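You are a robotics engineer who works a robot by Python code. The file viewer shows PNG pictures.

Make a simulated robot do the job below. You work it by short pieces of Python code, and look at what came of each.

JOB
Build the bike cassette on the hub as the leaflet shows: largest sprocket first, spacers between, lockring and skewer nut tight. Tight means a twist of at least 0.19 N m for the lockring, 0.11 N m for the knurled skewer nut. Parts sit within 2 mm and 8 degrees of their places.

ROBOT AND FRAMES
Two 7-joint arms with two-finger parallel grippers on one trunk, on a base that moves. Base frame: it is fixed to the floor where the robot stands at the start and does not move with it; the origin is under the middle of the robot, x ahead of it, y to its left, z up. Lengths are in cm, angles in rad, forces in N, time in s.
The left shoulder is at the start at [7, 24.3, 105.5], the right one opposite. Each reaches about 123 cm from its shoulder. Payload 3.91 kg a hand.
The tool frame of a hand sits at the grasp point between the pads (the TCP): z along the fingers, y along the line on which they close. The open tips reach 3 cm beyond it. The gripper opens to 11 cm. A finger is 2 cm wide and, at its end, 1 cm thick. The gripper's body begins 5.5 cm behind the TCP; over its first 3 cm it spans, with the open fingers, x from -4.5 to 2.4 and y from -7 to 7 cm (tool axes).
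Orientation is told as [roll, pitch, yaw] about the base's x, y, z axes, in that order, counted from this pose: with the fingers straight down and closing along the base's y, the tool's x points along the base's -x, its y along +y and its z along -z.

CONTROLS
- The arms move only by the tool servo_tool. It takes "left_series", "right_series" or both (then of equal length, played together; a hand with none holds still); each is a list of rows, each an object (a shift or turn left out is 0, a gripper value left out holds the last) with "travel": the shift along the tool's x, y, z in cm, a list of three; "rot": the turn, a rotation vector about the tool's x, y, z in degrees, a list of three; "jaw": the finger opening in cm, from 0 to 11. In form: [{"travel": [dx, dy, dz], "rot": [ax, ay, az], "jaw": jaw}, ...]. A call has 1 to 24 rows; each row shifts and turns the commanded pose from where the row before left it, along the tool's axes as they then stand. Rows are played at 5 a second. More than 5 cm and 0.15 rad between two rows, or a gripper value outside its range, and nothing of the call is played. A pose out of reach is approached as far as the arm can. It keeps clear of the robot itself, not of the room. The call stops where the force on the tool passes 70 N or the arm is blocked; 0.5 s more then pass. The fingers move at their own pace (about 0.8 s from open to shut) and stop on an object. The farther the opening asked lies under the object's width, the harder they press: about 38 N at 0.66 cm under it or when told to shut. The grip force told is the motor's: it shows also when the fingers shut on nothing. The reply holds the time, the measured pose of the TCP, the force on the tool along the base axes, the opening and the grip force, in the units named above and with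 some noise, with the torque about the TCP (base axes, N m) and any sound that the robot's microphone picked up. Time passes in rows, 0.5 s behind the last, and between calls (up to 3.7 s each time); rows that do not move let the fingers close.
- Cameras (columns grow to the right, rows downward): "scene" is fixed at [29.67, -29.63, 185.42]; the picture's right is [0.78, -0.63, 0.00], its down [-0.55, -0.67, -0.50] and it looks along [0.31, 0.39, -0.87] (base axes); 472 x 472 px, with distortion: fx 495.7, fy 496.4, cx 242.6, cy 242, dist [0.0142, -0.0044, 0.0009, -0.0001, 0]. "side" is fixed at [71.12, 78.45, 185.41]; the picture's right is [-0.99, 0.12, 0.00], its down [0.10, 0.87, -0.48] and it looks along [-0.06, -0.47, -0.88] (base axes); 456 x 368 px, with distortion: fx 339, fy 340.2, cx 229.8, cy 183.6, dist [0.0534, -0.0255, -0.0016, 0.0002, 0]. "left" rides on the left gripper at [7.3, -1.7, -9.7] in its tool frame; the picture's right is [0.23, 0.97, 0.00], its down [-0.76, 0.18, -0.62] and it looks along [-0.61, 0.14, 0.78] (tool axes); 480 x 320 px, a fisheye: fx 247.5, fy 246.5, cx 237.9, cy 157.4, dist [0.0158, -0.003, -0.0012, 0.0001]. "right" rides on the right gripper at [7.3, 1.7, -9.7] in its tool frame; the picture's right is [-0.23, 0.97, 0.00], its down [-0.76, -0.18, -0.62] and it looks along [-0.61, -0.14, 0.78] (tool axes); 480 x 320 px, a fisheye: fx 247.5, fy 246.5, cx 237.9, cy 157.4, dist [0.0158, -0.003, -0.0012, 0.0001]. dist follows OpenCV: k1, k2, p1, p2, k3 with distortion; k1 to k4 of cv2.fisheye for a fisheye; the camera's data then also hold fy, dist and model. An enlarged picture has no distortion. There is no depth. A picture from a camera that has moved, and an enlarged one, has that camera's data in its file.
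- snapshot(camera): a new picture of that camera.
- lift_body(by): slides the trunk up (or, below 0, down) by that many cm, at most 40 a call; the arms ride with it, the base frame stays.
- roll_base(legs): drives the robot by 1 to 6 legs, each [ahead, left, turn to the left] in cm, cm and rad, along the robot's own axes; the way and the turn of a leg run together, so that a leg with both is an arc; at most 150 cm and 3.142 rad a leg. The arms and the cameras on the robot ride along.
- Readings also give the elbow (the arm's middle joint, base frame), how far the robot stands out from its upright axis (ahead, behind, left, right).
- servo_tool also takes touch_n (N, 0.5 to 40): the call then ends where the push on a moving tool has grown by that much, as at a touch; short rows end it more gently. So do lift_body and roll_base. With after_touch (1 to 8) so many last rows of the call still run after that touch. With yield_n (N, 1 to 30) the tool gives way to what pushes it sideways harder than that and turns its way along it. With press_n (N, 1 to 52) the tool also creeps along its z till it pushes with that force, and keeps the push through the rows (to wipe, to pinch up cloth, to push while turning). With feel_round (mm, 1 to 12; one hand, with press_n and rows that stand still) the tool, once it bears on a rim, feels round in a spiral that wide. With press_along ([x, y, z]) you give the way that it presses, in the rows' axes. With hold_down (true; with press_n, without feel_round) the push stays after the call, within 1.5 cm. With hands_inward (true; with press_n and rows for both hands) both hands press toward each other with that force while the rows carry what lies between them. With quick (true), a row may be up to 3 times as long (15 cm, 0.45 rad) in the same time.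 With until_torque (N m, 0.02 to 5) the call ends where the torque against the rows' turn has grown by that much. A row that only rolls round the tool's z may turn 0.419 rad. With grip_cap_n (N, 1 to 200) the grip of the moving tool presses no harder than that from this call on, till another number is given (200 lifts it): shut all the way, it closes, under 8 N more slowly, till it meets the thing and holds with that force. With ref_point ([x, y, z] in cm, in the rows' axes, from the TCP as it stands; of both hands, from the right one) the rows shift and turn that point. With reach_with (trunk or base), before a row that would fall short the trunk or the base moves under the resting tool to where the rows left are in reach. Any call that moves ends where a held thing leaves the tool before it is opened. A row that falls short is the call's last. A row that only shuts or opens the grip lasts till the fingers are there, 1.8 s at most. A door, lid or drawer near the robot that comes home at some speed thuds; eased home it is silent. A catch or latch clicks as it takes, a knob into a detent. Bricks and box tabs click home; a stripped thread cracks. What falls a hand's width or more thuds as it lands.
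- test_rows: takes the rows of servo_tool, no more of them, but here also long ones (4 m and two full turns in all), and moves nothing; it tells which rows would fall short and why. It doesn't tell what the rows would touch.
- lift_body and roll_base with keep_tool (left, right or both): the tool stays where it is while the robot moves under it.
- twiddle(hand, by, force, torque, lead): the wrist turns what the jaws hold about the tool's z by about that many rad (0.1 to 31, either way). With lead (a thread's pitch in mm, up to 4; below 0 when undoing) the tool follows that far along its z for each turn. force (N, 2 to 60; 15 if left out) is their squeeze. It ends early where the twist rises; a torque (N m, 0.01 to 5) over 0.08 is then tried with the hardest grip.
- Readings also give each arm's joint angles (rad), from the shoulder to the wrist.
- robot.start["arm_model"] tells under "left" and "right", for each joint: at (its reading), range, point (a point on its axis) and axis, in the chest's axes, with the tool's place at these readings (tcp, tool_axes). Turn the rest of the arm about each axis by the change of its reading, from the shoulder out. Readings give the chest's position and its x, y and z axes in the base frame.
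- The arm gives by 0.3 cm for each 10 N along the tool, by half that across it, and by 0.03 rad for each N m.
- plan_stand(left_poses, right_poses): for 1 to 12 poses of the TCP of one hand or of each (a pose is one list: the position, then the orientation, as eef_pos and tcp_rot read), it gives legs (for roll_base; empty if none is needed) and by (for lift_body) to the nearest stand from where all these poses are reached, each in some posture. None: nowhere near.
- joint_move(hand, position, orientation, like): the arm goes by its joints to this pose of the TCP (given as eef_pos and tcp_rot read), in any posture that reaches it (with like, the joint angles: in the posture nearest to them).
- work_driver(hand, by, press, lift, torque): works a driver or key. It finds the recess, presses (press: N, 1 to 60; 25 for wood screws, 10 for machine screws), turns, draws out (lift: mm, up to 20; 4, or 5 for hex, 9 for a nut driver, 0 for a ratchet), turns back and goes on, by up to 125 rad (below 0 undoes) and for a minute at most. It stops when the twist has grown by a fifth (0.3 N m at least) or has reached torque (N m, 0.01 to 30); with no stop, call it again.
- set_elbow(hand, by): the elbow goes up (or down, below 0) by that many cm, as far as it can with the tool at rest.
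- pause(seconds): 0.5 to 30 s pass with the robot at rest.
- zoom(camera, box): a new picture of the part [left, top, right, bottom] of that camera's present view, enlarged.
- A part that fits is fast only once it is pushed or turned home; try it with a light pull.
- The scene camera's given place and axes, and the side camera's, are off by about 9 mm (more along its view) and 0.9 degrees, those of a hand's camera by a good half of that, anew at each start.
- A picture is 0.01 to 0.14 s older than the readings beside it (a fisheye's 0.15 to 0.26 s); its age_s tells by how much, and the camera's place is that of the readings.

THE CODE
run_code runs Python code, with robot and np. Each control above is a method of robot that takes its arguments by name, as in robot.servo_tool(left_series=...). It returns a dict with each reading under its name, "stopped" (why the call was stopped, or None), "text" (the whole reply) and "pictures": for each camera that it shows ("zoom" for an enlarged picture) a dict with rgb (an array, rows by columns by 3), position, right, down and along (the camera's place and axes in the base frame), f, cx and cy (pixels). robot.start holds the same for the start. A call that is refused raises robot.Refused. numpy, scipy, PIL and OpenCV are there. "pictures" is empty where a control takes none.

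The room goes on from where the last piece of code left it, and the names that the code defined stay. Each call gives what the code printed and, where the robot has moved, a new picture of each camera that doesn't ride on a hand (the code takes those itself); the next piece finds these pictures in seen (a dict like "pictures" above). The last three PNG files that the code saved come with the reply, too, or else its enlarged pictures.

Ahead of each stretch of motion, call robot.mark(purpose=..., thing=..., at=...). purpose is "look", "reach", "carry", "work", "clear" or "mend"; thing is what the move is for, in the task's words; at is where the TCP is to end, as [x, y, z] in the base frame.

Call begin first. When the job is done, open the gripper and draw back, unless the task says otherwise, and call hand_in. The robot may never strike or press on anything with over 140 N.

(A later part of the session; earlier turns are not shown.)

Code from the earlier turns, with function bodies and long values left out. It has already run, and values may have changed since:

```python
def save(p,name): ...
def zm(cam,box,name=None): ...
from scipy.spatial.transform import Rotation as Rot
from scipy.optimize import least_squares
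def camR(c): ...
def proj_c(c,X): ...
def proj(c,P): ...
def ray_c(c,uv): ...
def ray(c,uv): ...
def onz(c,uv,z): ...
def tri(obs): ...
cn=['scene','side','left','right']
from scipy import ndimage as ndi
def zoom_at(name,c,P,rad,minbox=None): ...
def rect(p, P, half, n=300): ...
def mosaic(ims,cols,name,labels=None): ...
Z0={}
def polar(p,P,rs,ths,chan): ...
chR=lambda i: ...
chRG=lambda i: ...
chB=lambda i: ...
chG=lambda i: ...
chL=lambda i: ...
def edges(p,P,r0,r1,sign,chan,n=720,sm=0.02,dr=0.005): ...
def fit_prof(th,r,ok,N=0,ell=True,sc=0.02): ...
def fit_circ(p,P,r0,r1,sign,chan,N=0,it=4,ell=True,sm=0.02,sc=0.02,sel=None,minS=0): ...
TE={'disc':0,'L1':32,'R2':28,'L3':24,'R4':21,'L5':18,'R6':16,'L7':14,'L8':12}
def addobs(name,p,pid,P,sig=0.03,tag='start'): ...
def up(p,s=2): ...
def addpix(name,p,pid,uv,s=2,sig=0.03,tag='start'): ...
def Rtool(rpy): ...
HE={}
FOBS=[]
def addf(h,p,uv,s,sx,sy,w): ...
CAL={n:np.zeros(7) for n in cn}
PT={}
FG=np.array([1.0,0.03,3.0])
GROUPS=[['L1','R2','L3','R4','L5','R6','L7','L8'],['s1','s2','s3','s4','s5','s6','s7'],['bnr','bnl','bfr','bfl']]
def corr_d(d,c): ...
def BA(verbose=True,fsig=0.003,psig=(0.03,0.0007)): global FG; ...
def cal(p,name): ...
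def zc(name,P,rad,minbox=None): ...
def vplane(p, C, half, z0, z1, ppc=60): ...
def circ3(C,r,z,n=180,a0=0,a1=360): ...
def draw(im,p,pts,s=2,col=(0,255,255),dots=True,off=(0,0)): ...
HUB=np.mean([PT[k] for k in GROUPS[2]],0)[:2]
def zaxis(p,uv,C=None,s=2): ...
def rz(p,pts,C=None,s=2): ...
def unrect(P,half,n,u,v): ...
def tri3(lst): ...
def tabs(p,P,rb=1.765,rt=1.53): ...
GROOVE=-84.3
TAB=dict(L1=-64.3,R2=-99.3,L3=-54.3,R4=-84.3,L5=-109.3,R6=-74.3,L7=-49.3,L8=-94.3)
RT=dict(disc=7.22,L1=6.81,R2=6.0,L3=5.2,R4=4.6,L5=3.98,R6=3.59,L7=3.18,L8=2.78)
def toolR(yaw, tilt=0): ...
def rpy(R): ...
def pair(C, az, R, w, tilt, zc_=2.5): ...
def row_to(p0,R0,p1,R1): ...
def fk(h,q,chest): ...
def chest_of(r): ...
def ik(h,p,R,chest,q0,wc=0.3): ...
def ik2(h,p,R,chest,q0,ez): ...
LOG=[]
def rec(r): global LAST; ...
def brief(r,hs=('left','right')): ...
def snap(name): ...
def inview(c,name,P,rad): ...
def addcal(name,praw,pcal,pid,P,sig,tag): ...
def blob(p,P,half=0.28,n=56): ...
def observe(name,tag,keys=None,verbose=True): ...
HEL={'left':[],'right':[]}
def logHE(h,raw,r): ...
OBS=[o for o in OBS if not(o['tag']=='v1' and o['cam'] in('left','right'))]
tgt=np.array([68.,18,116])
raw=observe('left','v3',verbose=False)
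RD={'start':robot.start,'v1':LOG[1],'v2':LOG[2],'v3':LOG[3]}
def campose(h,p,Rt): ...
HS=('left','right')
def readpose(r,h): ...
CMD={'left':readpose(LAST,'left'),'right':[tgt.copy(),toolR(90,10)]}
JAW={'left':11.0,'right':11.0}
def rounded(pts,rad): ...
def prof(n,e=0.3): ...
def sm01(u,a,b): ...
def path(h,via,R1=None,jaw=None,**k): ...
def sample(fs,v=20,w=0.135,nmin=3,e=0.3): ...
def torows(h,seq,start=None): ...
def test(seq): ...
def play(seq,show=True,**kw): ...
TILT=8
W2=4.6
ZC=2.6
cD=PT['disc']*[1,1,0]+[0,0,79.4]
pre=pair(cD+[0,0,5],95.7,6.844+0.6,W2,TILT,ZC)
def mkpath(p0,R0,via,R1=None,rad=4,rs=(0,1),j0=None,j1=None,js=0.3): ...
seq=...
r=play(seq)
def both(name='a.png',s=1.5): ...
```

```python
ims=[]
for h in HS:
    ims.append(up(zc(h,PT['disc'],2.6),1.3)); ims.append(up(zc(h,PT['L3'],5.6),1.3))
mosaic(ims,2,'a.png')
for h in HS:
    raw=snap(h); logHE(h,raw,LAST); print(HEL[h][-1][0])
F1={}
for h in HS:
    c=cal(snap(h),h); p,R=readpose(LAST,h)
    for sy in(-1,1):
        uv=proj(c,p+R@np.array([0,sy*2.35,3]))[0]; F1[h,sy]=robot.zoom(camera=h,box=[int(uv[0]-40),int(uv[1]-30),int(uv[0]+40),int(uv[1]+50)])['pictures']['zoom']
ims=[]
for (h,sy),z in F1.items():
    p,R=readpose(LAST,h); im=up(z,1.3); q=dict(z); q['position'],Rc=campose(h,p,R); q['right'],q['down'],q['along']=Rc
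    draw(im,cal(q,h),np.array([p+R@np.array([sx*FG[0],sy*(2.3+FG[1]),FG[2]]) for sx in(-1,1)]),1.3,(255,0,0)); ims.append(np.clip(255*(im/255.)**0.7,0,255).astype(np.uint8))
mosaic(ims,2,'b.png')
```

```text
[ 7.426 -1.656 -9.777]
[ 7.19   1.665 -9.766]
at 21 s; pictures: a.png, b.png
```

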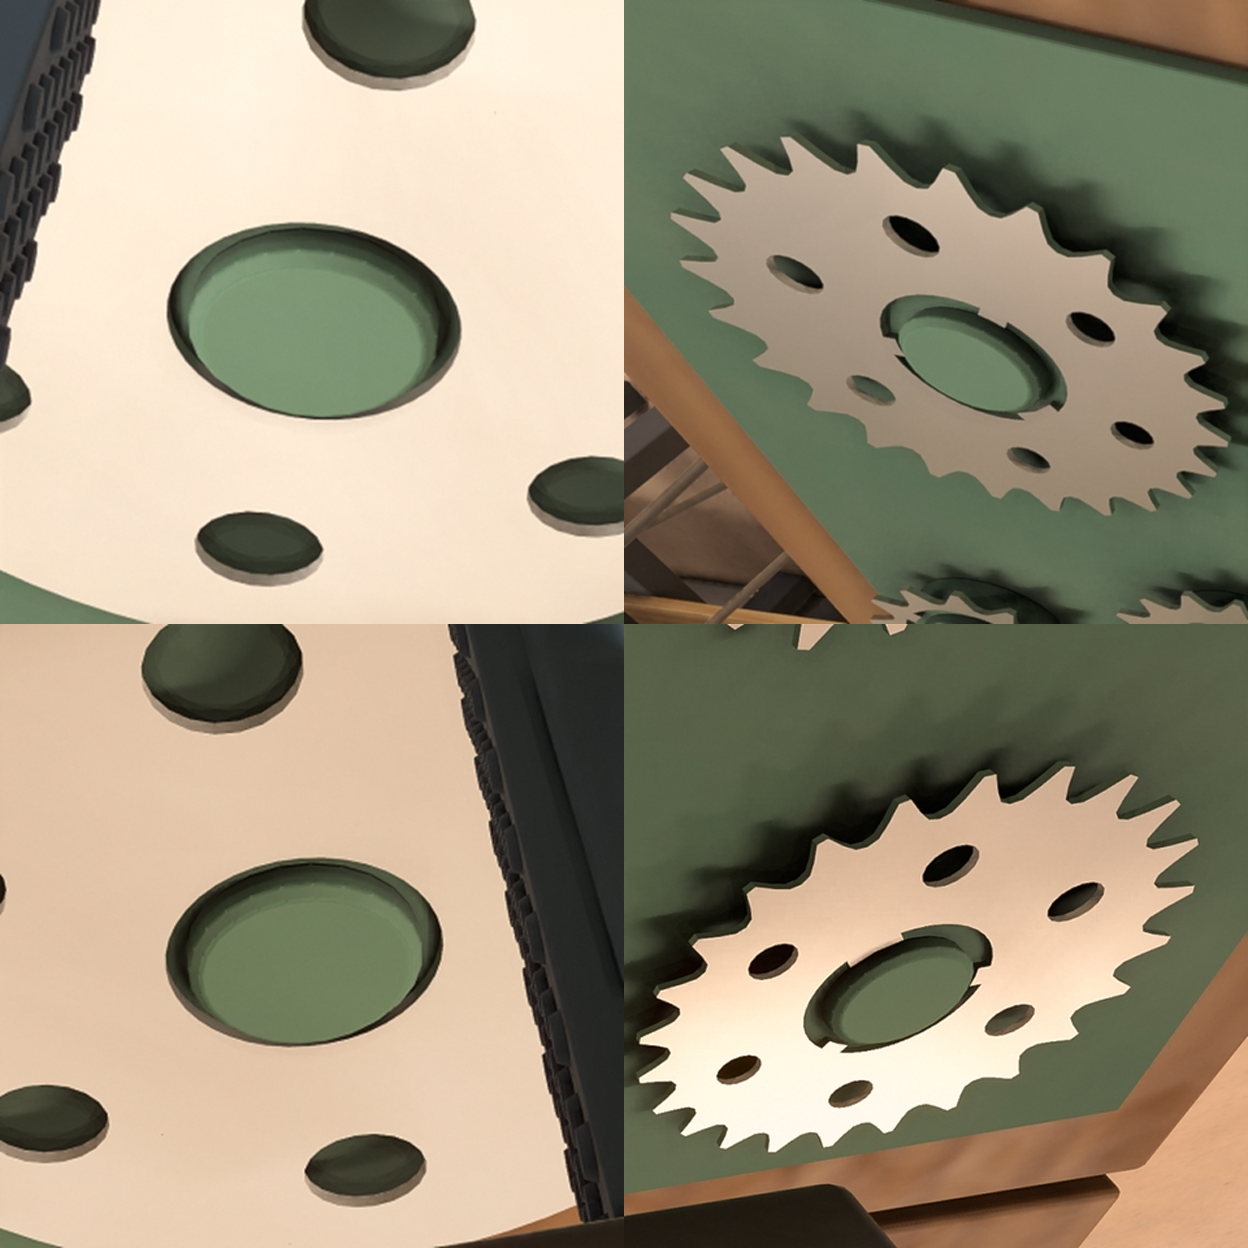

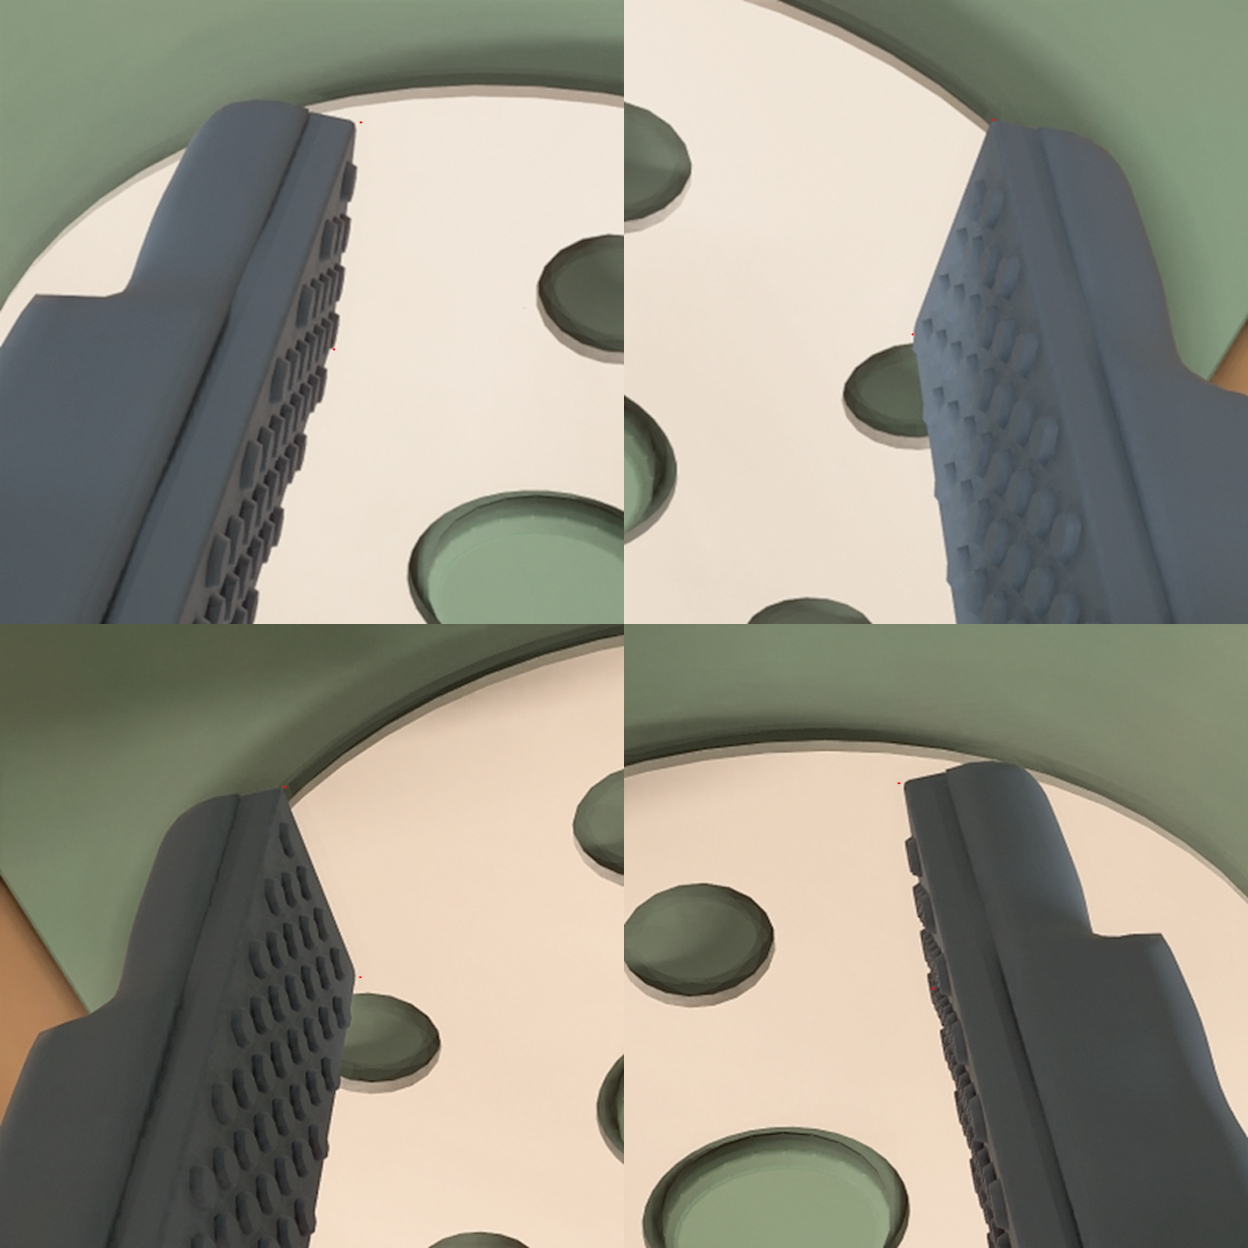

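```python
for (h,sy,sx,uv) in [('left',-1,1,(355,121)),('left',1,1,(369,121)),('left',1,-1,(291,335)),('right',-1,1,(281,164)),('right',-1,-1,(355,351)),('right',1,1,(281,158))]:
    addf(h,F1[h,sy],uv,1.3,sx,sy,4.6)
def recam(z,h,p,R):
    q=dict(z); q['position'],Rc=campose(h,p,R); q['right'],q['down'],q['along']=Rc; return q
ANG=dict(TAB); ANG['disc']=GROOVE
TPL={}; HOLE={}; PROF={}
for k in TE:
    n='left' if k[0]=='L' or k=='disc' else 'right'
    if k=='disc': p=cal(Z0[k,'side'],'side')
    else: p=cal(recam(Z0[k,n],n,*readpose(robot.start,n)),n)
    P,x,fr,sd=fit_circ(p,PT[k],RT[k]-0.9,RT[k]+0.2,-1,chR,TE[k],sc=0.04,ell=False)
    Xs=[];Ns=[]
    if TE[k]:
        N=TE[k]; ph=np.degrees(np.arctan2(x[4],x[3])/N); pit=360/N; ANG[k]=ph+round((TAB[k]-ph)/pit)*pit
        th,ro,s_,ok=edges(p,P,RT[k]-0.9,RT[k]+0.2,-1,chR,n=N*96,sm=0.012)
        u=np.abs(((np.degrees(th)-ANG[k])/pit+0.5)%1-0.5)
        bins=np.linspace(0,0.5,21); pr_=np.array([np.median(ro[ok&(np.abs(u-b)<0.013)]) for b in bins]); PROF[k]=(bins,pr_)
        dp=np.gradient(pr_,bins*np.radians(pit))
        for t in range(N):
            for i,sg_ in[(6,1),(6,-1),(11,1),(11,-1),(20,1)]:
                a=np.radians((t+sg_*bins[i])*pit); er=np.array([np.cos(a),np.sin(a)]); et=np.array([-er[1],er[0]])
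                nn=er-(sg_*dp[i]/pr_[i])*et*(i!=20); Xs.append(pr_[i]*er); Ns.append(nn/np.linalg.norm(nn))
        print(k,ANG[k],np.round(pr_[::2],2))
    else:
        RT[k]=x[0]
        for a in np.linspace(0,2*np.pi,150,endpoint=False): er=np.array([np.cos(a),np.sin(a)]); Xs.append(x[0]*er); Ns.append(er)
    for a in np.arange(0,360,6):
        if TE[k] and (min(a,360-a)<26 or abs(a-120)<17 or abs(a-240)<17): continue
        er=np.array([np.cos(np.radians(a)),np.sin(np.radians(a))]); Xs.append(1.772*er); Ns.append(-er)
    if k in('disc','L1','R2'):
        rc,rh={'disc':(4.8,0.88),'L1':(4.05,0.88),'R2':(3.6,0.65)}[k]; out=[]
        for j in range(12):
            a=np.radians(ANG[k]+30*j); Q=P+rc*np.array([np.cos(a),np.sin(a),0])
            if polar(p,Q,np.array([0.1]),np.array([0.]),chR)[0,0]>100: continue
            Q,xx,fr,sd=fit_circ(p,Q,rh-0.25,rh+0.25,1,chR,ell=False); out.append((30*j,np.linalg.norm(Q-P),(np.degrees(np.arctan2(*(Q-P)[1::-1]))-ANG[k]-30*j+180)%360-180,xx[0]))
        out=np.array(out); print(k,out.T); HOLE[k]=(out[0,0],out[:,1].mean(),out[:,3].mean()); 
        if k=='disc': ANG[k]+=out[:,2].mean()
        for j in range(6):
            a=np.radians(out[0,0]+60*j); c=out[:,1].mean()*np.array([np.cos(a),np.sin(a)])
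            for b in np.linspace(0,2*np.pi,14,endpoint=False): er=np.array([np.cos(b),np.sin(b)]); Xs.append(c+out[:,3].mean()*er); Ns.append(-er)
    TPL[k]=(np.array(Xs),np.array(Ns))
print(ANG,RT)
```

```text
disc [[  0.     60.    120.    180.    240.    300.   ]
 [  4.807   4.801   4.808   4.813   4.804   4.807]
 [ -0.002   0.026   0.118   0.019  -0.026   0.031]
 [  0.87    0.87    0.869   0.871   0.871   0.871]]
L1 -64.31464050491367 [6.78 6.78 6.73 6.56 6.41 6.32 6.23 6.16 6.13 6.11 6.1 ]
L1 [[ 30.     90.    150.    210.    270.    330.   ]
 [  4.034   4.036   4.042   4.036   4.034   4.036]
 [ -0.026   0.027  -0.04   -0.078   0.006   0.025]
 [  0.886   0.886   0.888   0.889   0.888   0.887]]
R2 -99.32991034609849 [5.99 5.98 5.92 5.75 5.61 5.52 5.43 5.36 5.33 5.31 5.3 ]
R2 [[ 30.     90.    150.    210.    270.    330.   ]
 [  3.638   3.641   3.637   3.641   3.637   3.636]
 [  0.064   0.02    0.009  -0.025  -0.065   0.014]
 [  0.675   0.678   0.675   0.678   0.678   0.677]]
L3 -54.30998141403352 [5.18 5.18 5.13 4.94 4.8  4.71 4.63 4.56 4.53 4.51 4.5 ]
R4 -84.33634792146617 [4.57 4.57 4.5  4.34 4.2  4.11 4.02 3.94 3.92 3.9  3.89]
L5 -109.31900307866286 [3.97 3.96 3.88 3.73 3.6  3.51 3.41 3.34 3.31 3.29 3.28]
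R6 -74.32524459991654 [3.56 3.56 3.48 3.34 3.2  3.11 3.01 2.94 2.92 2.89 2.89]
L7 -49.31123061773191 [3.17 3.16 3.1  2.92 2.79 2.7  2.61 2.54 2.51 2.49 2.48]
L8 -94.31931722718636 [2.76 2.76 2.67 2.53 2.4  2.31 2.21 2.13 2.11 2.09 2.08]
{'L1': np.float64(-64.31464050491367), 'R2': np.float64(-99.32991034609849), 'L3': np.float64(-54.30998141403352), 'R4': np.float64(-84.33634792146617), 'L5': np.float64(-109.31900307866286), 'R6': np.float64(-74.32524459991654), 'L7': np.float64(-49.31123061773191), 'L8': np.float64(-94.31931722718636), 'disc': np.float64(-84.27256973900468)} {'disc': np.float64(7.223652175995656), 'L1': 6.81, 'R2': 6.0, 'L3': 5.2, 'R4': 4.6, 'L5': 3.98, 'R6': 3.59, 'L7': 3.18, 'L8': 2.78}
at 21 s; pictures: none, as the robot has not moved
```

```python
def Rz(deg): return Rot.from_euler('z',deg,degrees=True).as_matrix()
a_=np.linspace(0,2*np.pi,60,endpoint=False); er_=np.c_[np.cos(a_),np.sin(a_)]
for k in GROUPS[1]: TPL[k]=(np.r_[2.07*er_,1.78*er_],np.r_[er_,-er_]); ANG[k]=0; RT[k]=2.08
def occluded(o,X,poses=None):
    out=np.zeros(len(X),bool)
    for h in HS:
        p,R=(poses or {}).get(h) or readpose(LAST,h); w=LAST[h+'_width']/2
        oo=R.T@(o-p); D=(X-p)@R-oo
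        bx=[((-4.6,-7.3,-8.5),(2.5,7.3,-5.3))]
        for s in(-1,1):
            for y1,z0,z1 in((1.15,1.0,3.1),(1.9,-5.5,1.4)):
                ys=sorted((s*(w-0.1),s*(w+y1))); bx.append(((-1.12,ys[0],z0),(1.12,ys[1],z1)))
        for lo,hi in bx:
            with np.errstate(all='ignore'):
                t0=(np.array(lo)-oo)/D; t1=(np.array(hi)-oo)/D
            a=np.minimum(t0,t1).max(1); b=np.maximum(t0,t1).min(1); out|=(a<b)&(a<1)&(b>0)
    return out
def find_edges(p,Pc,Rp,tpl,rng=0.25,chan=chR,first=True,minc=18,extra=None):
    X,Nn=tpl; X3=Pc+np.c_[X,np.zeros(len(X))]@Rp.T; N3=np.c_[Nn,np.zeros(len(X))]@Rp.T
    img=chan(np.asarray(p['rgb']).astype(np.float32))
    t=np.linspace(-rng,rng,81); W=X3[:,None,:]+t[None,:,None]*N3[:,None,:]
    uv=proj(p,W.reshape(-1,3)); v=ndi.map_coordinates(img,[uv[:,1],uv[:,0]],order=1,cval=np.nan).reshape(len(X),-1)
    uv=uv.reshape(len(X),-1,2); pxl=np.linalg.norm(uv[:,-1]-uv[:,0],axis=1)/80
    ok=~np.isnan(v).any(1)&~occluded(p['position'],X3)&~occluded(p['position'],W[:,0])&~occluded(p['position'],W[:,-1])
    if extra is not None: ok&=extra(p['position'],X3)
    idx=[];pts=[]
    for i in np.where(ok)[0]:
        sg=min(10,max(1.0,0.7/pxl[i])); g=-ndi.gaussian_filter1d(v[i],sg,order=1,mode='nearest')
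        m=g.max()
        if m*sg*2.5<minc: continue
        pk=[j for j in range(2,79) if g[j]>=g[j-1] and g[j]>g[j+1] and g[j]>(0.3 if first else 0.999)*m]
        if not pk: continue
        j=pk[0]; dj=0.5*(g[j-1]-g[j+1])/(g[j-1]-2*g[j]+g[j+1]); idx.append(i); pts.append(X3[i]+N3[i]*(t[j]+dj*(t[1]-t[0])))
    if not idx: return np.zeros(0,int),np.zeros((0,2))
    return np.array(idx),proj(p,np.array(pts))
def edge_res(o,dw,Pc,Rp,X,Nn):
    n=Rp[:,2]; t=((Pc-o)@n)/(dw@n); loc=(o+dw*t[:,None]-Pc)@Rp
    return ((loc[:,:2]-X)*Nn).sum(1)
def fit_part(ps,Pc,Rp,tpl,free='xyr',rngs=(0.3,0.15,0.08),chan=chR,prior=None,first=True,extra=None,sc_=0.015):
    # pose of a flat part in the (calibrated) pictures ps; free: x y z a b (tilts) r
    Pc=np.array(Pc,float); Rp=np.array(Rp); P00,R00=Pc.copy(),Rp.copy(); sel=['xyzabr'.index(c) for c in free]
    prior=np.array(prior if prior is not None else [1,1,1,.1,.1,.2])
    for rg in rngs:
        E=[(p,)+find_edges(p,Pc,Rp,tpl,rg,chan,first=first,extra=extra) for p in ps]; E=[(p,i,ray(p,uv),uv) for p,i,uv in E if len(i)]
        if not E: return None
        def mk(x):
            d=np.zeros(6); d[sel]=x; return Pc+d[:3],Rot.from_rotvec(d[3:]).as_matrix()@Rp
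        def f(x):
            P,R=mk(x); return np.concatenate([edge_res(p['position'],dw,P,R,tpl[0][i],tpl[1][i]) for p,i,dw,uv in E]+[sc_*np.r_[P-P00,Rot.from_matrix(R@R00.T).as_rotvec()]/prior])
        s=least_squares(f,np.zeros(len(sel)),loss='cauchy',f_scale=max(sc_,rg/6),x_scale=np.array([1,1,1,.2,.2,.2])[sel]); Pc,Rp=mk(s.x)
    e=s.fun[:-6]; inl=np.abs(e)<3*sc_
    sd=np.sqrt(np.diag(np.linalg.pinv(s.jac.T@s.jac)))*sc_
    return dict(P=Pc,R=Rp,n=len(e),inl=inl.mean(),rms=e[inl].std() if inl.any() else 9,E=E,e=e,sd=sd,yaw=np.degrees(np.arctan2(Rp[1,0],Rp[0,0])),tilt=np.degrees([-Rp[1,2],Rp[0,2]]))
def pf(k,f): print(k,'None' if f is None else '%s yaw %.2f tilt %s n %d inl %.2f rms %.3f sd %s'%(f['P'],f['yaw'],f['tilt'],f['n'],f['inl'],f['rms'],f['sd']))
def toolpose(h):
    raw=snap(h); R2=camR(raw).T@HE[h][1]; p2=raw['position']-R2@HE[h][0]; p1,R1=readpose(LAST,h)
    return (p1+p2)/2,Rot.from_matrix([R1,R2]).mean().as_matrix()
def hz(h,P,rad,tp=None,minbox=None):
    tp=tp or toolpose(h); raw=recam(snap(h),h,*tp); z=recam(zoom_at(h,cal(raw,h),P,rad,minbox),h,*tp); c=cal(z,h); c['raw']=z; return c
def fz(n,P,rad,minbox=None):
    raw=snap(n); z=zoom_at(n,cal(raw,n),P,rad,minbox); c=cal(z,n); c['raw']=z; return c
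EOBS=[]
def observe2(n,tag,keys):
    tp=toolpose(n) if n in HS else None
    for k in keys:
        p=hz(n,PT[k],RT[k]+0.4,tp) if n in HS else fz(n,PT[k],RT[k]+0.4)
        f=fit_part([p],PT[k],Rz(ANG[k]),TPL[k],'xyz' ,rngs=(0.35,0.2,0.1))
        if f is None or f['n']<25 or f['inl']<0.7: pf(n+' SKIP '+k,f); continue
        print(n,k,f['P']-PT[k],'n',f['n'],'inl %.2f rms %.3f'%(f['inl'],f['rms']))
        _,i,dw,uv=f['E'][0]; g=np.abs(f['e'])<0.045; i=i[g]; uv=uv[g]; st=max(1,len(i)//60); i=i[::st]; uv=uv[::st]; z=p['raw']
        EOBS.append(dict(cam=n,tag=tag,pos=z['position'],R=camR(z),pid=k,d=ray_c(z,uv),X=TPL[k][0][i],N=TPL[k][1][i],sig=0.04))
observe2('left','v4',['disc','L3','L1'])
observe2('right','v4',['disc','L3','L1','L7','L8'])
for n in('scene','side'): observe2(n,'v4',['disc','L3','L5','L7','L8','R2','R4','R6'])
```

```text
left disc [ 0.001 -0.12   0.046] n 169 inl 0.99 rms 0.010
left L3 [-0.021 -0.08   0.088] n 161 inl 1.00 rms 0.010
left SKIP L1 None
right disc [ 0.011 -0.01   0.071] n 140 inl 1.00 rms 0.010
right L3 [ 0.006 -0.006  0.091] n 147 inl 1.00 rms 0.008
right L1 [-0.005 -0.047  0.116] n 139 inl 1.00 rms 0.005
right L7 [ 0.003 -0.024  0.107] n 111 inl 1.00 rms 0.006
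right L8 [-0.008 -0.02   0.077] n 101 inl 1.00 rms 0.005
scene disc [ 0.072  0.157 -0.185] n 138 inl 0.95 rms 0.013
scene L3 [-0.016 -0.037  0.046] n 161 inl 1.00 rms 0.011
scene L5 [-0.041 -0.119  0.169] n 131 inl 1.00 rms 0.006
scene L7 [-0.08  -0.211  0.275] n 111 inl 1.00 rms 0.007
scene L8 [-0.007 -0.019  0.041] n 101 inl 1.00 rms 0.005
scene R2 [-0.016  0.005  0.037] n 265 inl 1.00 rms 0.007
scene R4 [-0.007  0.014  0.042] n 146 inl 1.00 rms 0.006
scene R6 [-0.057  0.01   0.113] n 121 inl 1.00 rms 0.006
side disc [-0.001 -0.018 -0.054] n 221 inl 1.00 rms 0.008
side L3 [0.059 0.066 0.451] n 161 inl 1.00 rms 0.010
side L5 [0.083 0.234 0.64 ] n 131 inl 1.00 rms 0.010
side L7 [0.055 0.145 0.565] n 111 inl 1.00 rms 0.009
side L8 [0.062 0.116 0.412] n 101 inl 1.00 rms 0.009
side R2 [-0.056  0.475  0.671] n 191 inl 0.91 rms 0.016
side R4 [-0.046  0.425  0.519] n 139 inl 0.98 rms 0.015
side R6 [-0.1    0.79   0.856] n 94 inl 0.99 rms 0.017
at 21 s; pictures: 309_zoom.png, 311_zoom.png, 313_zoom.png
```

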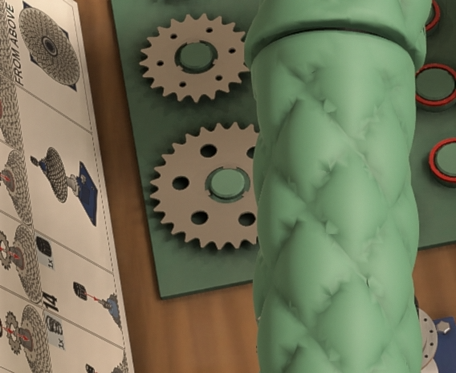

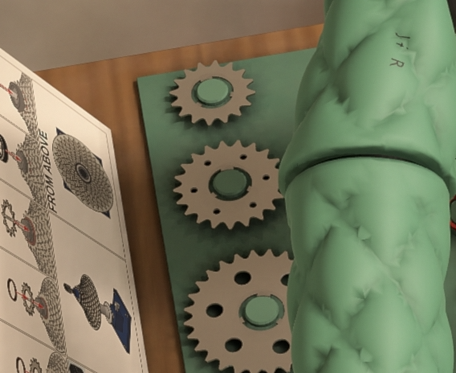

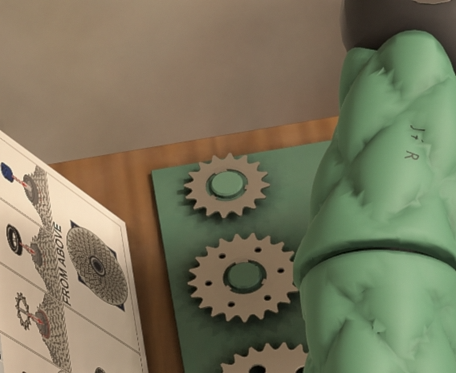

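```python
EOBS=[e for e in EOBS if e['cam'] in HS]
def BA(verbose=True,fsig=0.002,psig=(0.07,0.0012)):
    global FG,HUB
    ids=sorted({o['pid'] for o in OBS})
    views=sorted({(o['cam'],o['tag']) for o in OBS+EOBS if o['cam'] in HS})
    ci=np.array([cn.index(o['cam']) for o in OBS]); pi=np.array([ids.index(o['pid']) for o in OBS])
    vi=np.array([views.index((o['cam'],o['tag'])) if o['cam'] in HS else len(views) for o in OBS])
    D=np.array([o['d'] for o in OBS]); Rm=np.array([o['R'] for o in OBS]); Pm=np.array([o['pos'] for o in OBS]); sg=np.array([o['sig'] for o in OBS])
    nP=len(ids); nV=len(views); RA={k:Rz(ANG[k]) for k in ANG}
    def raw(x):
        C=x[:28].reshape(4,7); P=x[32:32+3*nP].reshape(-1,3); V=np.r_[x[32+3*nP:].reshape(-1,6),np.zeros((1,6))]
        c=C[ci]; d=D.copy(); d[:,:2]*=(1+c[:,6:7]); d/=np.linalg.norm(d,axis=1)[:,None]
        d=Rot.from_rotvec(c[:,3:6]).apply(d)
        dw=Rot.from_rotvec(V[vi,3:]).apply(np.einsum('ni,nij->nj',d,Rm)); o=Pm+np.einsum('ni,nij->nj',c[:,:3],Rm)+V[vi,:3]
        ee=[]; Ry=Rz(x[31])
        for e in EOBS:
            c=C[cn.index(e['cam'])]; v=V[views.index((e['cam'],e['tag']))]
            ee.append(edge_res(e['pos']+c[:3]@e['R']+v[:3],Rot.from_rotvec(v[3:]).apply(corr_d(e['d'],c)@e['R']),P[ids.index(e['pid'])],Ry@RA[e['pid']],e['X'],e['N']))
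        return np.cross(P[pi]-o,dw),C,P,V,ee
    def res(x):
        e,C,P,V,ee=raw(x); fg=x[28:31]
        out=[(e/sg[:,None]).ravel()]+[a/b['sig'] for a,b in zip(ee,EOBS)]
        for i,n in enumerate(cn):
            s=[0.9,0.9,1.5,.016,.016,.016,fsig] if i<2 else [.5,.5,.9,.009,.009,.009,fsig/2]
            out.append(C[i]/s)
        out.append((fg-[1,0.05,3])/[0.04,0.04,0.03]); out.append([x[31]/0.3])
        for f in FOBS:
            c=C[cn.index(f['cam'])]; t,R=HE[f['cam']]
            X=np.array([f['sx']*fg[0],f['sy']*(f['w']/2+fg[1]),fg[2]])
            out.append(np.cross(X-(t+c[:3]@R),corr_d(f['d'],c)[0]@R)/0.02)
        for g in GROUPS:
            z=np.array([P[ids.index(k),2] for k in g if k in ids]); out.append((z-z.mean())/0.01)
        out.append((V[:-1]/([psig[0]]*3+[psig[1]]*3)).ravel())
        return np.concatenate(out)
    x0=np.concatenate([CAL[n] for n in cn]+[FG,[0]]+[PT[k] for k in ids]+[np.zeros(6*nV)])
    s=least_squares(res,x0,loss='soft_l1',f_scale=2.0,x_scale='jac',max_nfev=12)
    e,C,P,V,ee=raw(s.x)
    for i,n in enumerate(cn): CAL[n]=C[i].copy()
    for i,k in enumerate(ids): PT[k]=P[i].copy()
    FG=s.x[28:31].copy()
    for k in TE: ANG[k]+=s.x[31]
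    HUB=(np.mean([PT[k] for k in GROUPS[2]],0)[:2]+PT['flange'][:2])/2
    sd=np.sqrt(np.diag(np.linalg.pinv(s.jac.T@s.jac)))
    if verbose:
        print('cost',s.cost,'FG',FG,'yaw',s.x[31],'HUB',HUB)
        for i,n in enumerate(cn): print(n,C[i,:3],np.degrees(C[i,3:6]),'f %.4f'%C[i,6],'| sd',sd[7*i:7*i+3],np.degrees(sd[7*i+3:7*i+6]),'rms %.3f'%np.sqrt((e[ci==i]**2).sum(1).mean()))
        for i,k in enumerate(ids): print(k,P[i],sd[32+3*i:35+3*i])
        print([round(a.std(),3) for a in ee])
        for v,vv in zip(views,V): print(v,vv[:3],np.degrees(vv[3:]))
    return s
s=BA()
```

```text
cost 37.36138171719226 FG [0.982 0.093 3.001] yaw -0.006138935360671234 HUB [68.848 21.663]
scene [0.537 0.72  0.201] [0.767 0.814 0.222] f 0.0001 | sd [0.185 0.198 0.25 ] [0.093 0.085 0.054] rms 0.010
side [-0.265 -0.583 -0.342] [0.663 0.382 0.402] f -0.0003 | sd [0.188 0.152 0.218] [0.071 0.093 0.063] rms 0.010
left [ 0.55  -0.35   0.943] [ 0.033 -0.268  0.03 ] f 0.0005 | sd [0.016 0.025 0.05 ] [0.058 0.052 0.047] rms 0.011
right [ 0.054 -0.024 -0.738] [-0.762  0.053  0.428] f -0.0000 | sd [0.018 0.026 0.055] [0.057 0.055 0.046] rms 0.025
L1 [75.031 45.401 79.619] [0.038 0.033 0.059]
L3 [56.849 61.205 79.622] [0.043 0.035 0.06 ]
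L5 [57.597 38.637 79.621] [0.039 0.034 0.06 ]
L7 [60.987 50.036 79.621] [0.038 0.032 0.06 ]
L8 [53.375 47.765 79.618] [0.04  0.033 0.06 ]
R2 [79.955  1.156 79.622] [0.053 0.038 0.06 ]
R4 [ 81.74  -11.743  79.62 ] [0.061 0.045 0.06 ]
R6 [ 82.745 -21.697  79.62 ] [0.069 0.052 0.06 ]
bfl [72.802 27.604 79.291] [0.05  0.042 0.067]
bfr [73.906 16.632 79.291] [0.05  0.04  0.067]
bnl [63.811 26.7   79.293] [0.045 0.038 0.067]
bnr [64.901 15.732 79.292] [0.048 0.039 0.067]
disc [72.843 62.297 79.638] [0.041 0.035 0.06 ]
flange [68.841 21.66  88.57 ] [0.039 0.033 0.063]
s1 [67.945  5.494 79.709] [0.048 0.035 0.063]
s2 [68.707 -2.068 79.709] [0.053 0.037 0.063]
s3 [69.459 -9.638 79.709] [0.057 0.041 0.063]
s4 [ 70.21  -17.206  79.708] [0.063 0.046 0.063]
s5 [62.152  1.093 79.709] [0.052 0.039 0.063]
s6 [62.908 -6.472 79.709] [0.055 0.039 0.063]
s7 [ 63.663 -14.037  79.709] [0.059 0.043 0.063]
tip [68.837 21.665 97.042] [0.048 0.04  0.078]
[np.float64(0.009), np.float64(0.009), np.float64(0.009), np.float64(0.008), np.float64(0.006), np.float64(0.006), np.float64(0.004)]
('left', 'start') [-0.037  0.045  0.089] [-0.011 -0.007  0.042]
('left', 'v1') [ 0.01  -0.052 -0.01 ] [-0.059 -0.004 -0.015]
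('left', 'v2') [-0.001 -0.037 -0.048] [ 0.032  0.029 -0.022]
('left', 'v3') [-0.023  0.005  0.028] [-0.002  0.008 -0.004]
('left', 'v4') [-0.003  0.008 -0.042] [-0.012 -0.027  0.008]
('right', 'start') [0.005 0.034 0.021] [ 0.066  0.009 -0.007]
('right', 'v1') [-0.021 -0.015  0.064] [-0.007 -0.014 -0.038]
('right', 'v2') [ 0.032 -0.067 -0.036] [-0.039 -0.015 -0.047]
('right', 'v3') [ 0.043  0.014 -0.007] [ 0.016 -0.037  0.007]
('right', 'v4') [-0.005  0.071 -0.045] [-0.006  0.009  0.034]
at 21 s; pictures: none, as the robot has not moved
```

```python
def locate(h,keys,verbose=True,known=None):
    # true tool pose from the outlines of parts that lie at known places
    tp=toolpose(h); E=[]
    for k in keys:
        Pk,Rk=(known or {}).get(k) or (PT[k],Rz(ANG[k]))
        p=hz(h,Pk,RT[k]+0.4,tp); f=fit_part([p],Pk,Rk,TPL[k],'xyz',rngs=(0.35,0.2,0.1),chan=chRG if k in GROUPS[1] else chR,first=k not in GROUPS[1])
        if f is None or f['n']<20 or f['inl']<0.6: continue
        _,i,dw,uv=f['E'][0]; g=np.abs(f['e'])<0.045; E.append((p['position'],dw[g],Pk,Rk,TPL[k][0][i[g]],TPL[k][1][i[g]]))
    def f(x):
        Q=Rot.from_rotvec(x[3:]).as_matrix()
        return np.concatenate([edge_res(tp[0]+x[:3]+Q@(o-tp[0]),dw@Q.T,Pk,Rk,X,Nn)/0.05 for o,dw,Pk,Rk,X,Nn in E]+[x/([.07]*3+[.001]*3)])
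    x=least_squares(f,np.zeros(6),x_scale=[1,1,1,.02,.02,.02]).x
    out=[tp[0]+x[:3],Rot.from_rotvec(x[3:]).as_matrix()@tp[1]]
    if verbose: print('locate',h,len(E),'corr',x[:3],np.degrees(x[3:]),'| vs CMD',out[0]-CMD[h][0],np.degrees(Rot.from_matrix(out[1]@CMD[h][1].T).as_rotvec()))
    return out
CMD['left']=locate('left',['disc','L3']); CMD['right']=locate('right',['disc','L3','L1','L7'])
ZC=2.55
cD=PT['disc']-[0,0,0.1]; AL=np.sqrt(RT['disc']**2-2.3**2)
qa=pair(cD,95.7,AL+0.4,W2,TILT,ZC); qb=pair(cD,95.7,AL-0.17,W2,TILT,ZC)
s1_=sample({h:path(h,[qa[h][0]+[0,0,0.02]],qa[h][1]) for h in HS},v=6)
s2_={h:[(qa[h][0]+(qb[h][0]-qa[h][0])*u,qa[h][1],None) for u in(0.3,0.6,0.85,1,1,1)] for h in HS}
robot.mark(purpose='reach',thing='white disc',at=list(qb['left'][0]))
r=play({h:s1_[h]+s2_[h] for h in HS}); both()
```

```text
locate left 2 corr [ 0.001  0.006 -0.039] [-0.018 -0.034  0.003] | vs CMD [-0.093 -0.038  0.1  ] [0.193 0.028 0.071]
locate right 4 corr [-0.018  0.07  -0.043] [ 0.013 -0.016  0.033] | vs CMD [-0.05   0.112 -0.049] [-0.041  0.184 -0.316]
t 23.4 stopped: None
  left [71.96, 70.04, 82.11] [  0.17  -8.14 -84.22] F [-0.7, 2.3, -0.3] M [0.03, 0.01, -0.01] w 4.6 g 0.1 elb [29.78, 97.05, 117.21]
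  right [73.73, 53.99, 81.97] [-0.06 -7.96 95.68] F [-0.4, -1.7, 0.9] M [-0.03, 0.02, -0.02] w 4.64 g 0.2 elb [64.39, 3.49, 114.92]
  * left_mean force [-0.28, 1.91, -0.06]
  * right_mean force [0.3, -1.92, 0.01]
  * left joints allow a turn about the tool's z of [2.094, -3.84]
  * right joints allow a turn about the tool's z of [3.665, -2.618]
  err left [-0.086 -0.24   0.186] [-0.118 -0.183  0.099] n 12
  err right [ 0.09  -0.324  0.046] [-0.03  -0.06  -0.024] n 12
at 23 s; pictures: scene, side, a.png
```

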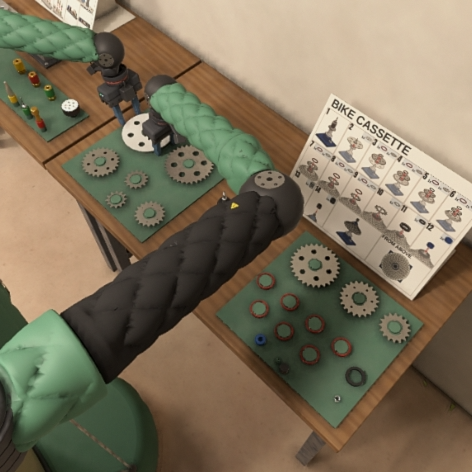

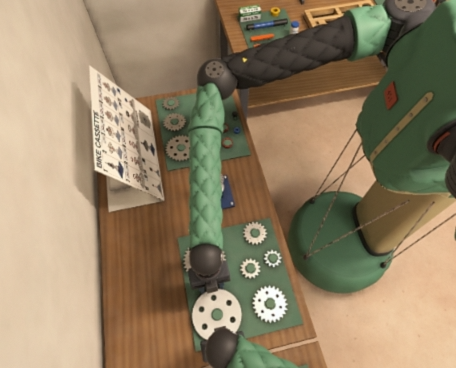

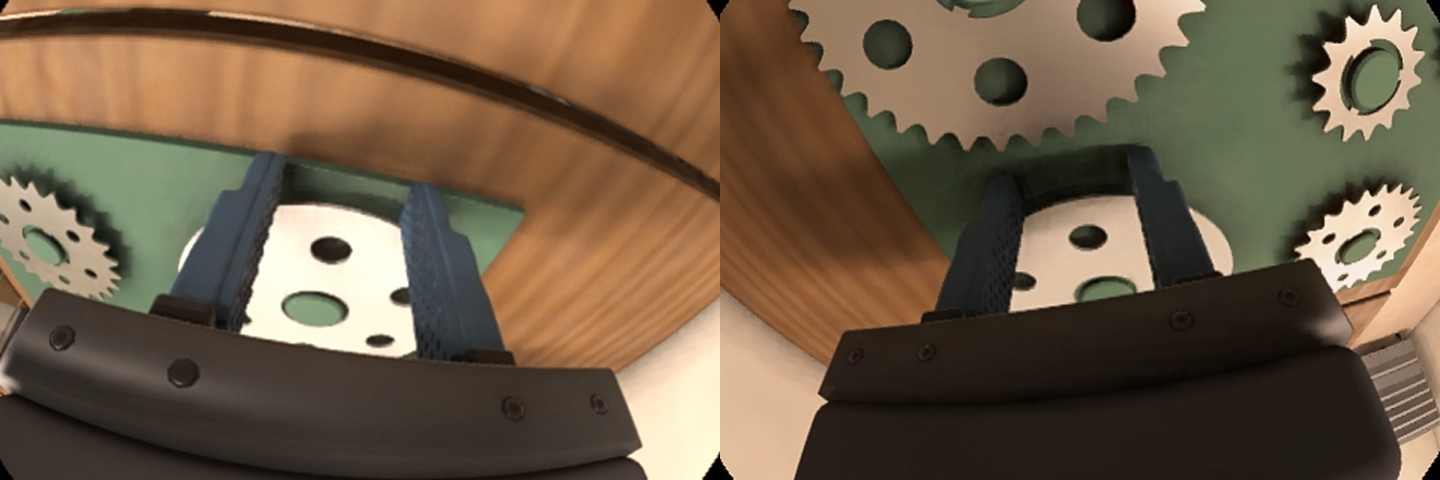

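```python
print(LAST['text'])
for h in HS: print(h,readpose(LAST,h)[0],toolpose(h)[0])
tl=locate('left',['L3']); tr=locate('right',['L3','L1','L7'])
def held(k,Pc,Rp,tps,free='xyzabr',chan=chR,first=True,rngs=(0.4,0.2,0.1),**kw):
    out={}
    for h,tp in tps.items():
        p=hz(h,Pc,RT[k]+0.4,tp); f=fit_part([p],Pc,Rp,TPL[k],free,rngs=rngs,chan=chan,first=first,**kw); pf(h+' '+k,f); out[h]=f
        if f: print('    in tool',tp[1].T@(f['P']-tp[0]))
    return out
o=held('disc',PT['disc'],Rz(ANG['disc']),{'left':tl,'right':tr})
for n in('side','scene'): pf(n,fit_part([fz(n,PT['disc'],7.6)],PT['disc'],Rz(ANG['disc']),TPL['disc'],'xyr'))
ims=[]
for h,tp in(('left',tl),('right',tr)):
    ims.append(up(hz(h,tp[0]+tp[1]@[-1,0,2.5],3.2,tp),1.4))
ims+=[up(fz('side',PT['disc'],10),1.4),up(fz('scene',PT['disc'],10),1.4)]
mosaic([np.clip(255*(im/255.)**0.7,0,255).astype(np.uint8) for im in ims],2,'a.png')
```

```text
time: 23.4
left_eef_pos: [71.96, 70.04, 82.11]
left_tcp_rot: [0.003, -0.142, -1.47]
left_wrist_force: [-0.7, 2.3, -0.3]
left_mean force: [-0.28, 1.91, -0.06]
left_moment: [0.03, 0.01, -0.01]
left_width: 4.6
left_grip_force: 0.1
left_joint angles: [1.269, 1.26, -1.621, 1.85, 1.485, -1.173, -0.888]
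left_elbow: [29.78, 97.05, 117.21]
right_eef_pos: [73.73, 53.99, 81.97]
right_tcp_rot: [-0.001, -0.139, 1.67]
right_wrist_force: [-0.4, -1.7, 0.9]
right_mean force: [0.3, -1.92, 0.01]
right_moment: [-0.03, 0.02, -0.02]
right_width: 4.64
right_grip_force: 0.2
right_joint angles: [1.436, -0.033, -1.826, 1.403, 1.497, -1.159, -0.211]
right_elbow: [64.39, 3.49, 114.92]
left joints allow a turn about the tool's z of: [2.094, -3.84]
right joints allow a turn about the tool's z of: [3.665, -2.618]
trunk travel left (down, up): [-68.0, 26.0]
robot x, y, heading: [3.94, 22.08, 0.0]
stands out: [75.7, 27.0, 83.6, 30.6]
chest position: [5.26, 22.87, 123.22]
chest axes: [[1.0, 0.0021, -0.0094], [-0.0022, 1.0, -0.0055], [0.0094, 0.0055, 0.9999]]
left [71.96 70.04 82.11] [72.023 70.116 82.067]
right [73.73 53.99 81.97] [73.669 54.04  81.988]
locate left 1 corr [ 0.003  0.14  -0.046] [-0.001  0.006 -0.021] | vs CMD [-0.02  -0.024  0.098] [-0.128 -0.184  0.024]
locate right 3 corr [-0.034  0.1   -0.011] [0.048 0.038 0.045] | vs CMD [-0.005 -0.174  0.053] [0.086 0.053 0.068]
left disc [72.848 62.156 79.605] yaw -84.37 tilt [-0.02   0.012] n 107 inl 0.98 rms 0.009 sd [0.005 0.021 0.014 0.002 0.001 0.001]
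    in tool [-7.717  0.003  3.545]
right disc [72.876 62.226 79.607] yaw -84.57 tilt [-0.181 -0.046] n 50 inl 0.98 rms 0.014 sd [0.009 0.022 0.015 0.002 0.003 0.003]
    in tool [-7.708 -0.06   3.489]
side [72.885 62.177 79.638] yaw -84.42 tilt [-0.  0.] n 193 inl 1.00 rms 0.010 sd [0.002 0.002 0.001]
scene [72.898 62.194 79.638] yaw -84.45 tilt [-0.  0.] n 105 inl 0.97 rms 0.014 sd [0.004 0.004 0.002]
at 23 s; pictures: a.png
```

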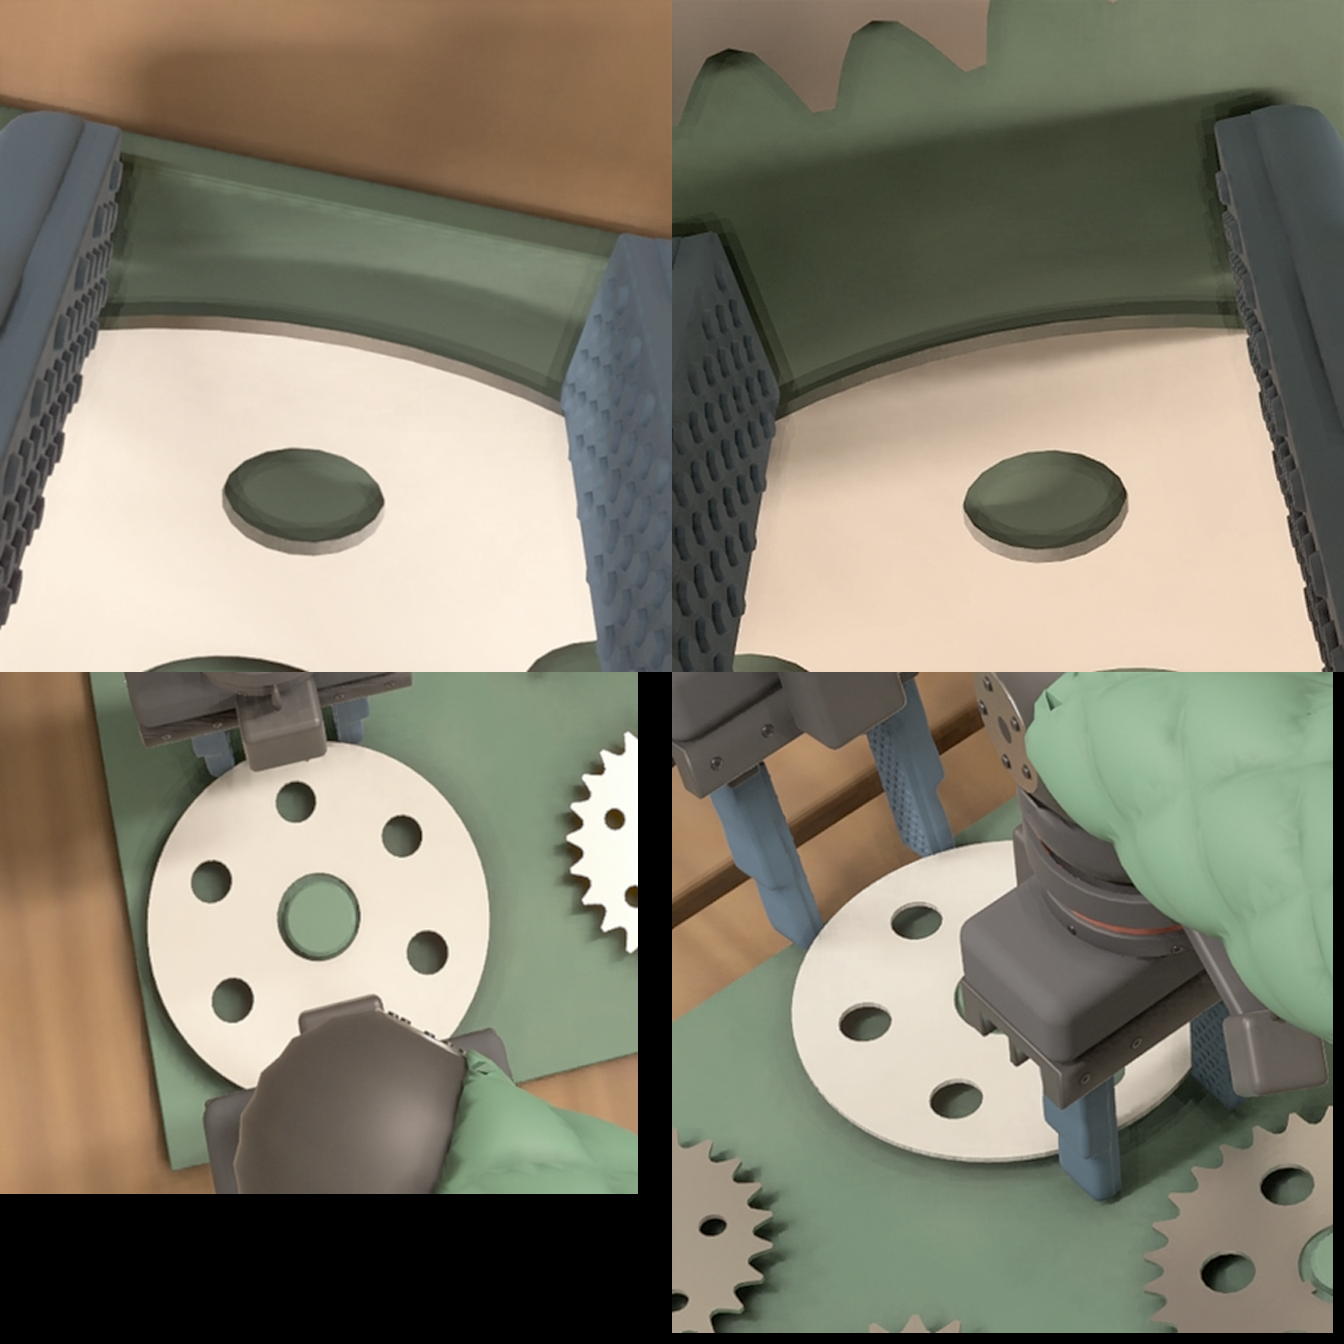

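```python
CMD['left']=tl; CMD['right']=tr
robot.mark(purpose='work',thing='white disc (squeeze between both hands)',at=list(tl[0]))
z=[{'travel':[0,0,0]}]*6
r=rec(robot.servo_tool(left_series=z,right_series=z,press_n=14,hands_inward=True,ref_point=[-7.7,0,3.55])); print(r['text'])
tl=locate('left',['L3']); tr=locate('right',['L3','L1','L7'])
o=held('disc',PT['disc'],Rz(ANG['disc']),{'left':tl,'right':tr})
pf('side',fit_part([fz('side',PT['disc'],7.6),fz('scene',PT['disc'],7.6)],PT['disc'],Rz(ANG['disc']),TPL['disc'],'xyzr')); both()
```

```text
time: 24.8
left_eef_pos: [71.99, 70.18, 82.16]
left_tcp_rot: [0.003, -0.132, -1.466]
left_wrist_force: [-1.6, 14.9, 1.1]
left_mean force: [-1.25, 11.54, 0.85]
left_moment: [0.34, 0.04, -0.01]
left_width: 4.58
left_grip_force: 0.0
left_joint angles: [1.271, 1.258, -1.623, 1.852, 1.475, -1.182, -0.876]
left_elbow: [30.12, 96.82, 116.95]
right_eef_pos: [73.86, 54.18, 81.86]
right_tcp_rot: [0.0, -0.13, 1.67]
right_wrist_force: [1.5, -13.8, 2.6]
right_mean force: [1.13, -11.55, 1.81]
right_moment: [-0.33, -0.06, -0.03]
right_width: 4.6
right_grip_force: 0.0
right_joint angles: [1.438, -0.038, -1.827, 1.396, 1.499, -1.169, -0.209]
right_elbow: [64.43, 3.57, 115.55]
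left joints allow a turn about the tool's z of: [2.094, -3.84]
right joints allow a turn about the tool's z of: [3.665, -2.618]
trunk travel left (down, up): [-68.0, 26.0]
robot x, y, heading: [3.94, 22.08, 0.0]
stands out: [75.7, 27.0, 83.5, 30.7]
chest position: [5.22, 22.86, 123.22]
chest axes: [[1.0, 0.0021, -0.0091], [-0.0022, 1.0, -0.0054], [0.0091, 0.0054, 0.9999]]
locate left 1 corr [0.008 0.04  0.016] [-0.002 -0.002 -0.021] | vs CMD [ 0.041 -0.05   0.076] [0.606 0.026 0.263]
locate right 3 corr [-0.131 -0.002  0.065] [ 0.006  0.027 -0.017] | vs CMD [ 0.065  0.07  -0.011] [-0.615 -0.076 -0.071]
left disc [72.918 62.173 79.62 ] yaw -84.06 tilt [0.268 0.033] n 101 inl 1.00 rms 0.009 sd [0.005 0.02  0.013 0.001 0.001 0.001]
    in tool [-7.684  0.     3.515]
right disc [72.926 62.23  79.626] yaw -84.35 tilt [0.308 0.132] n 44 inl 1.00 rms 0.015 sd [0.011 0.022 0.021 0.003 0.003 0.003]
    in tool [-7.685 -0.028  3.368]
side [72.927 62.197 79.659] yaw -84.23 tilt [-0.  0.] n 295 inl 0.99 rms 0.014 sd [0.002 0.002 0.004 0.001]
at 25 s; pictures: scene, side, a.png
```

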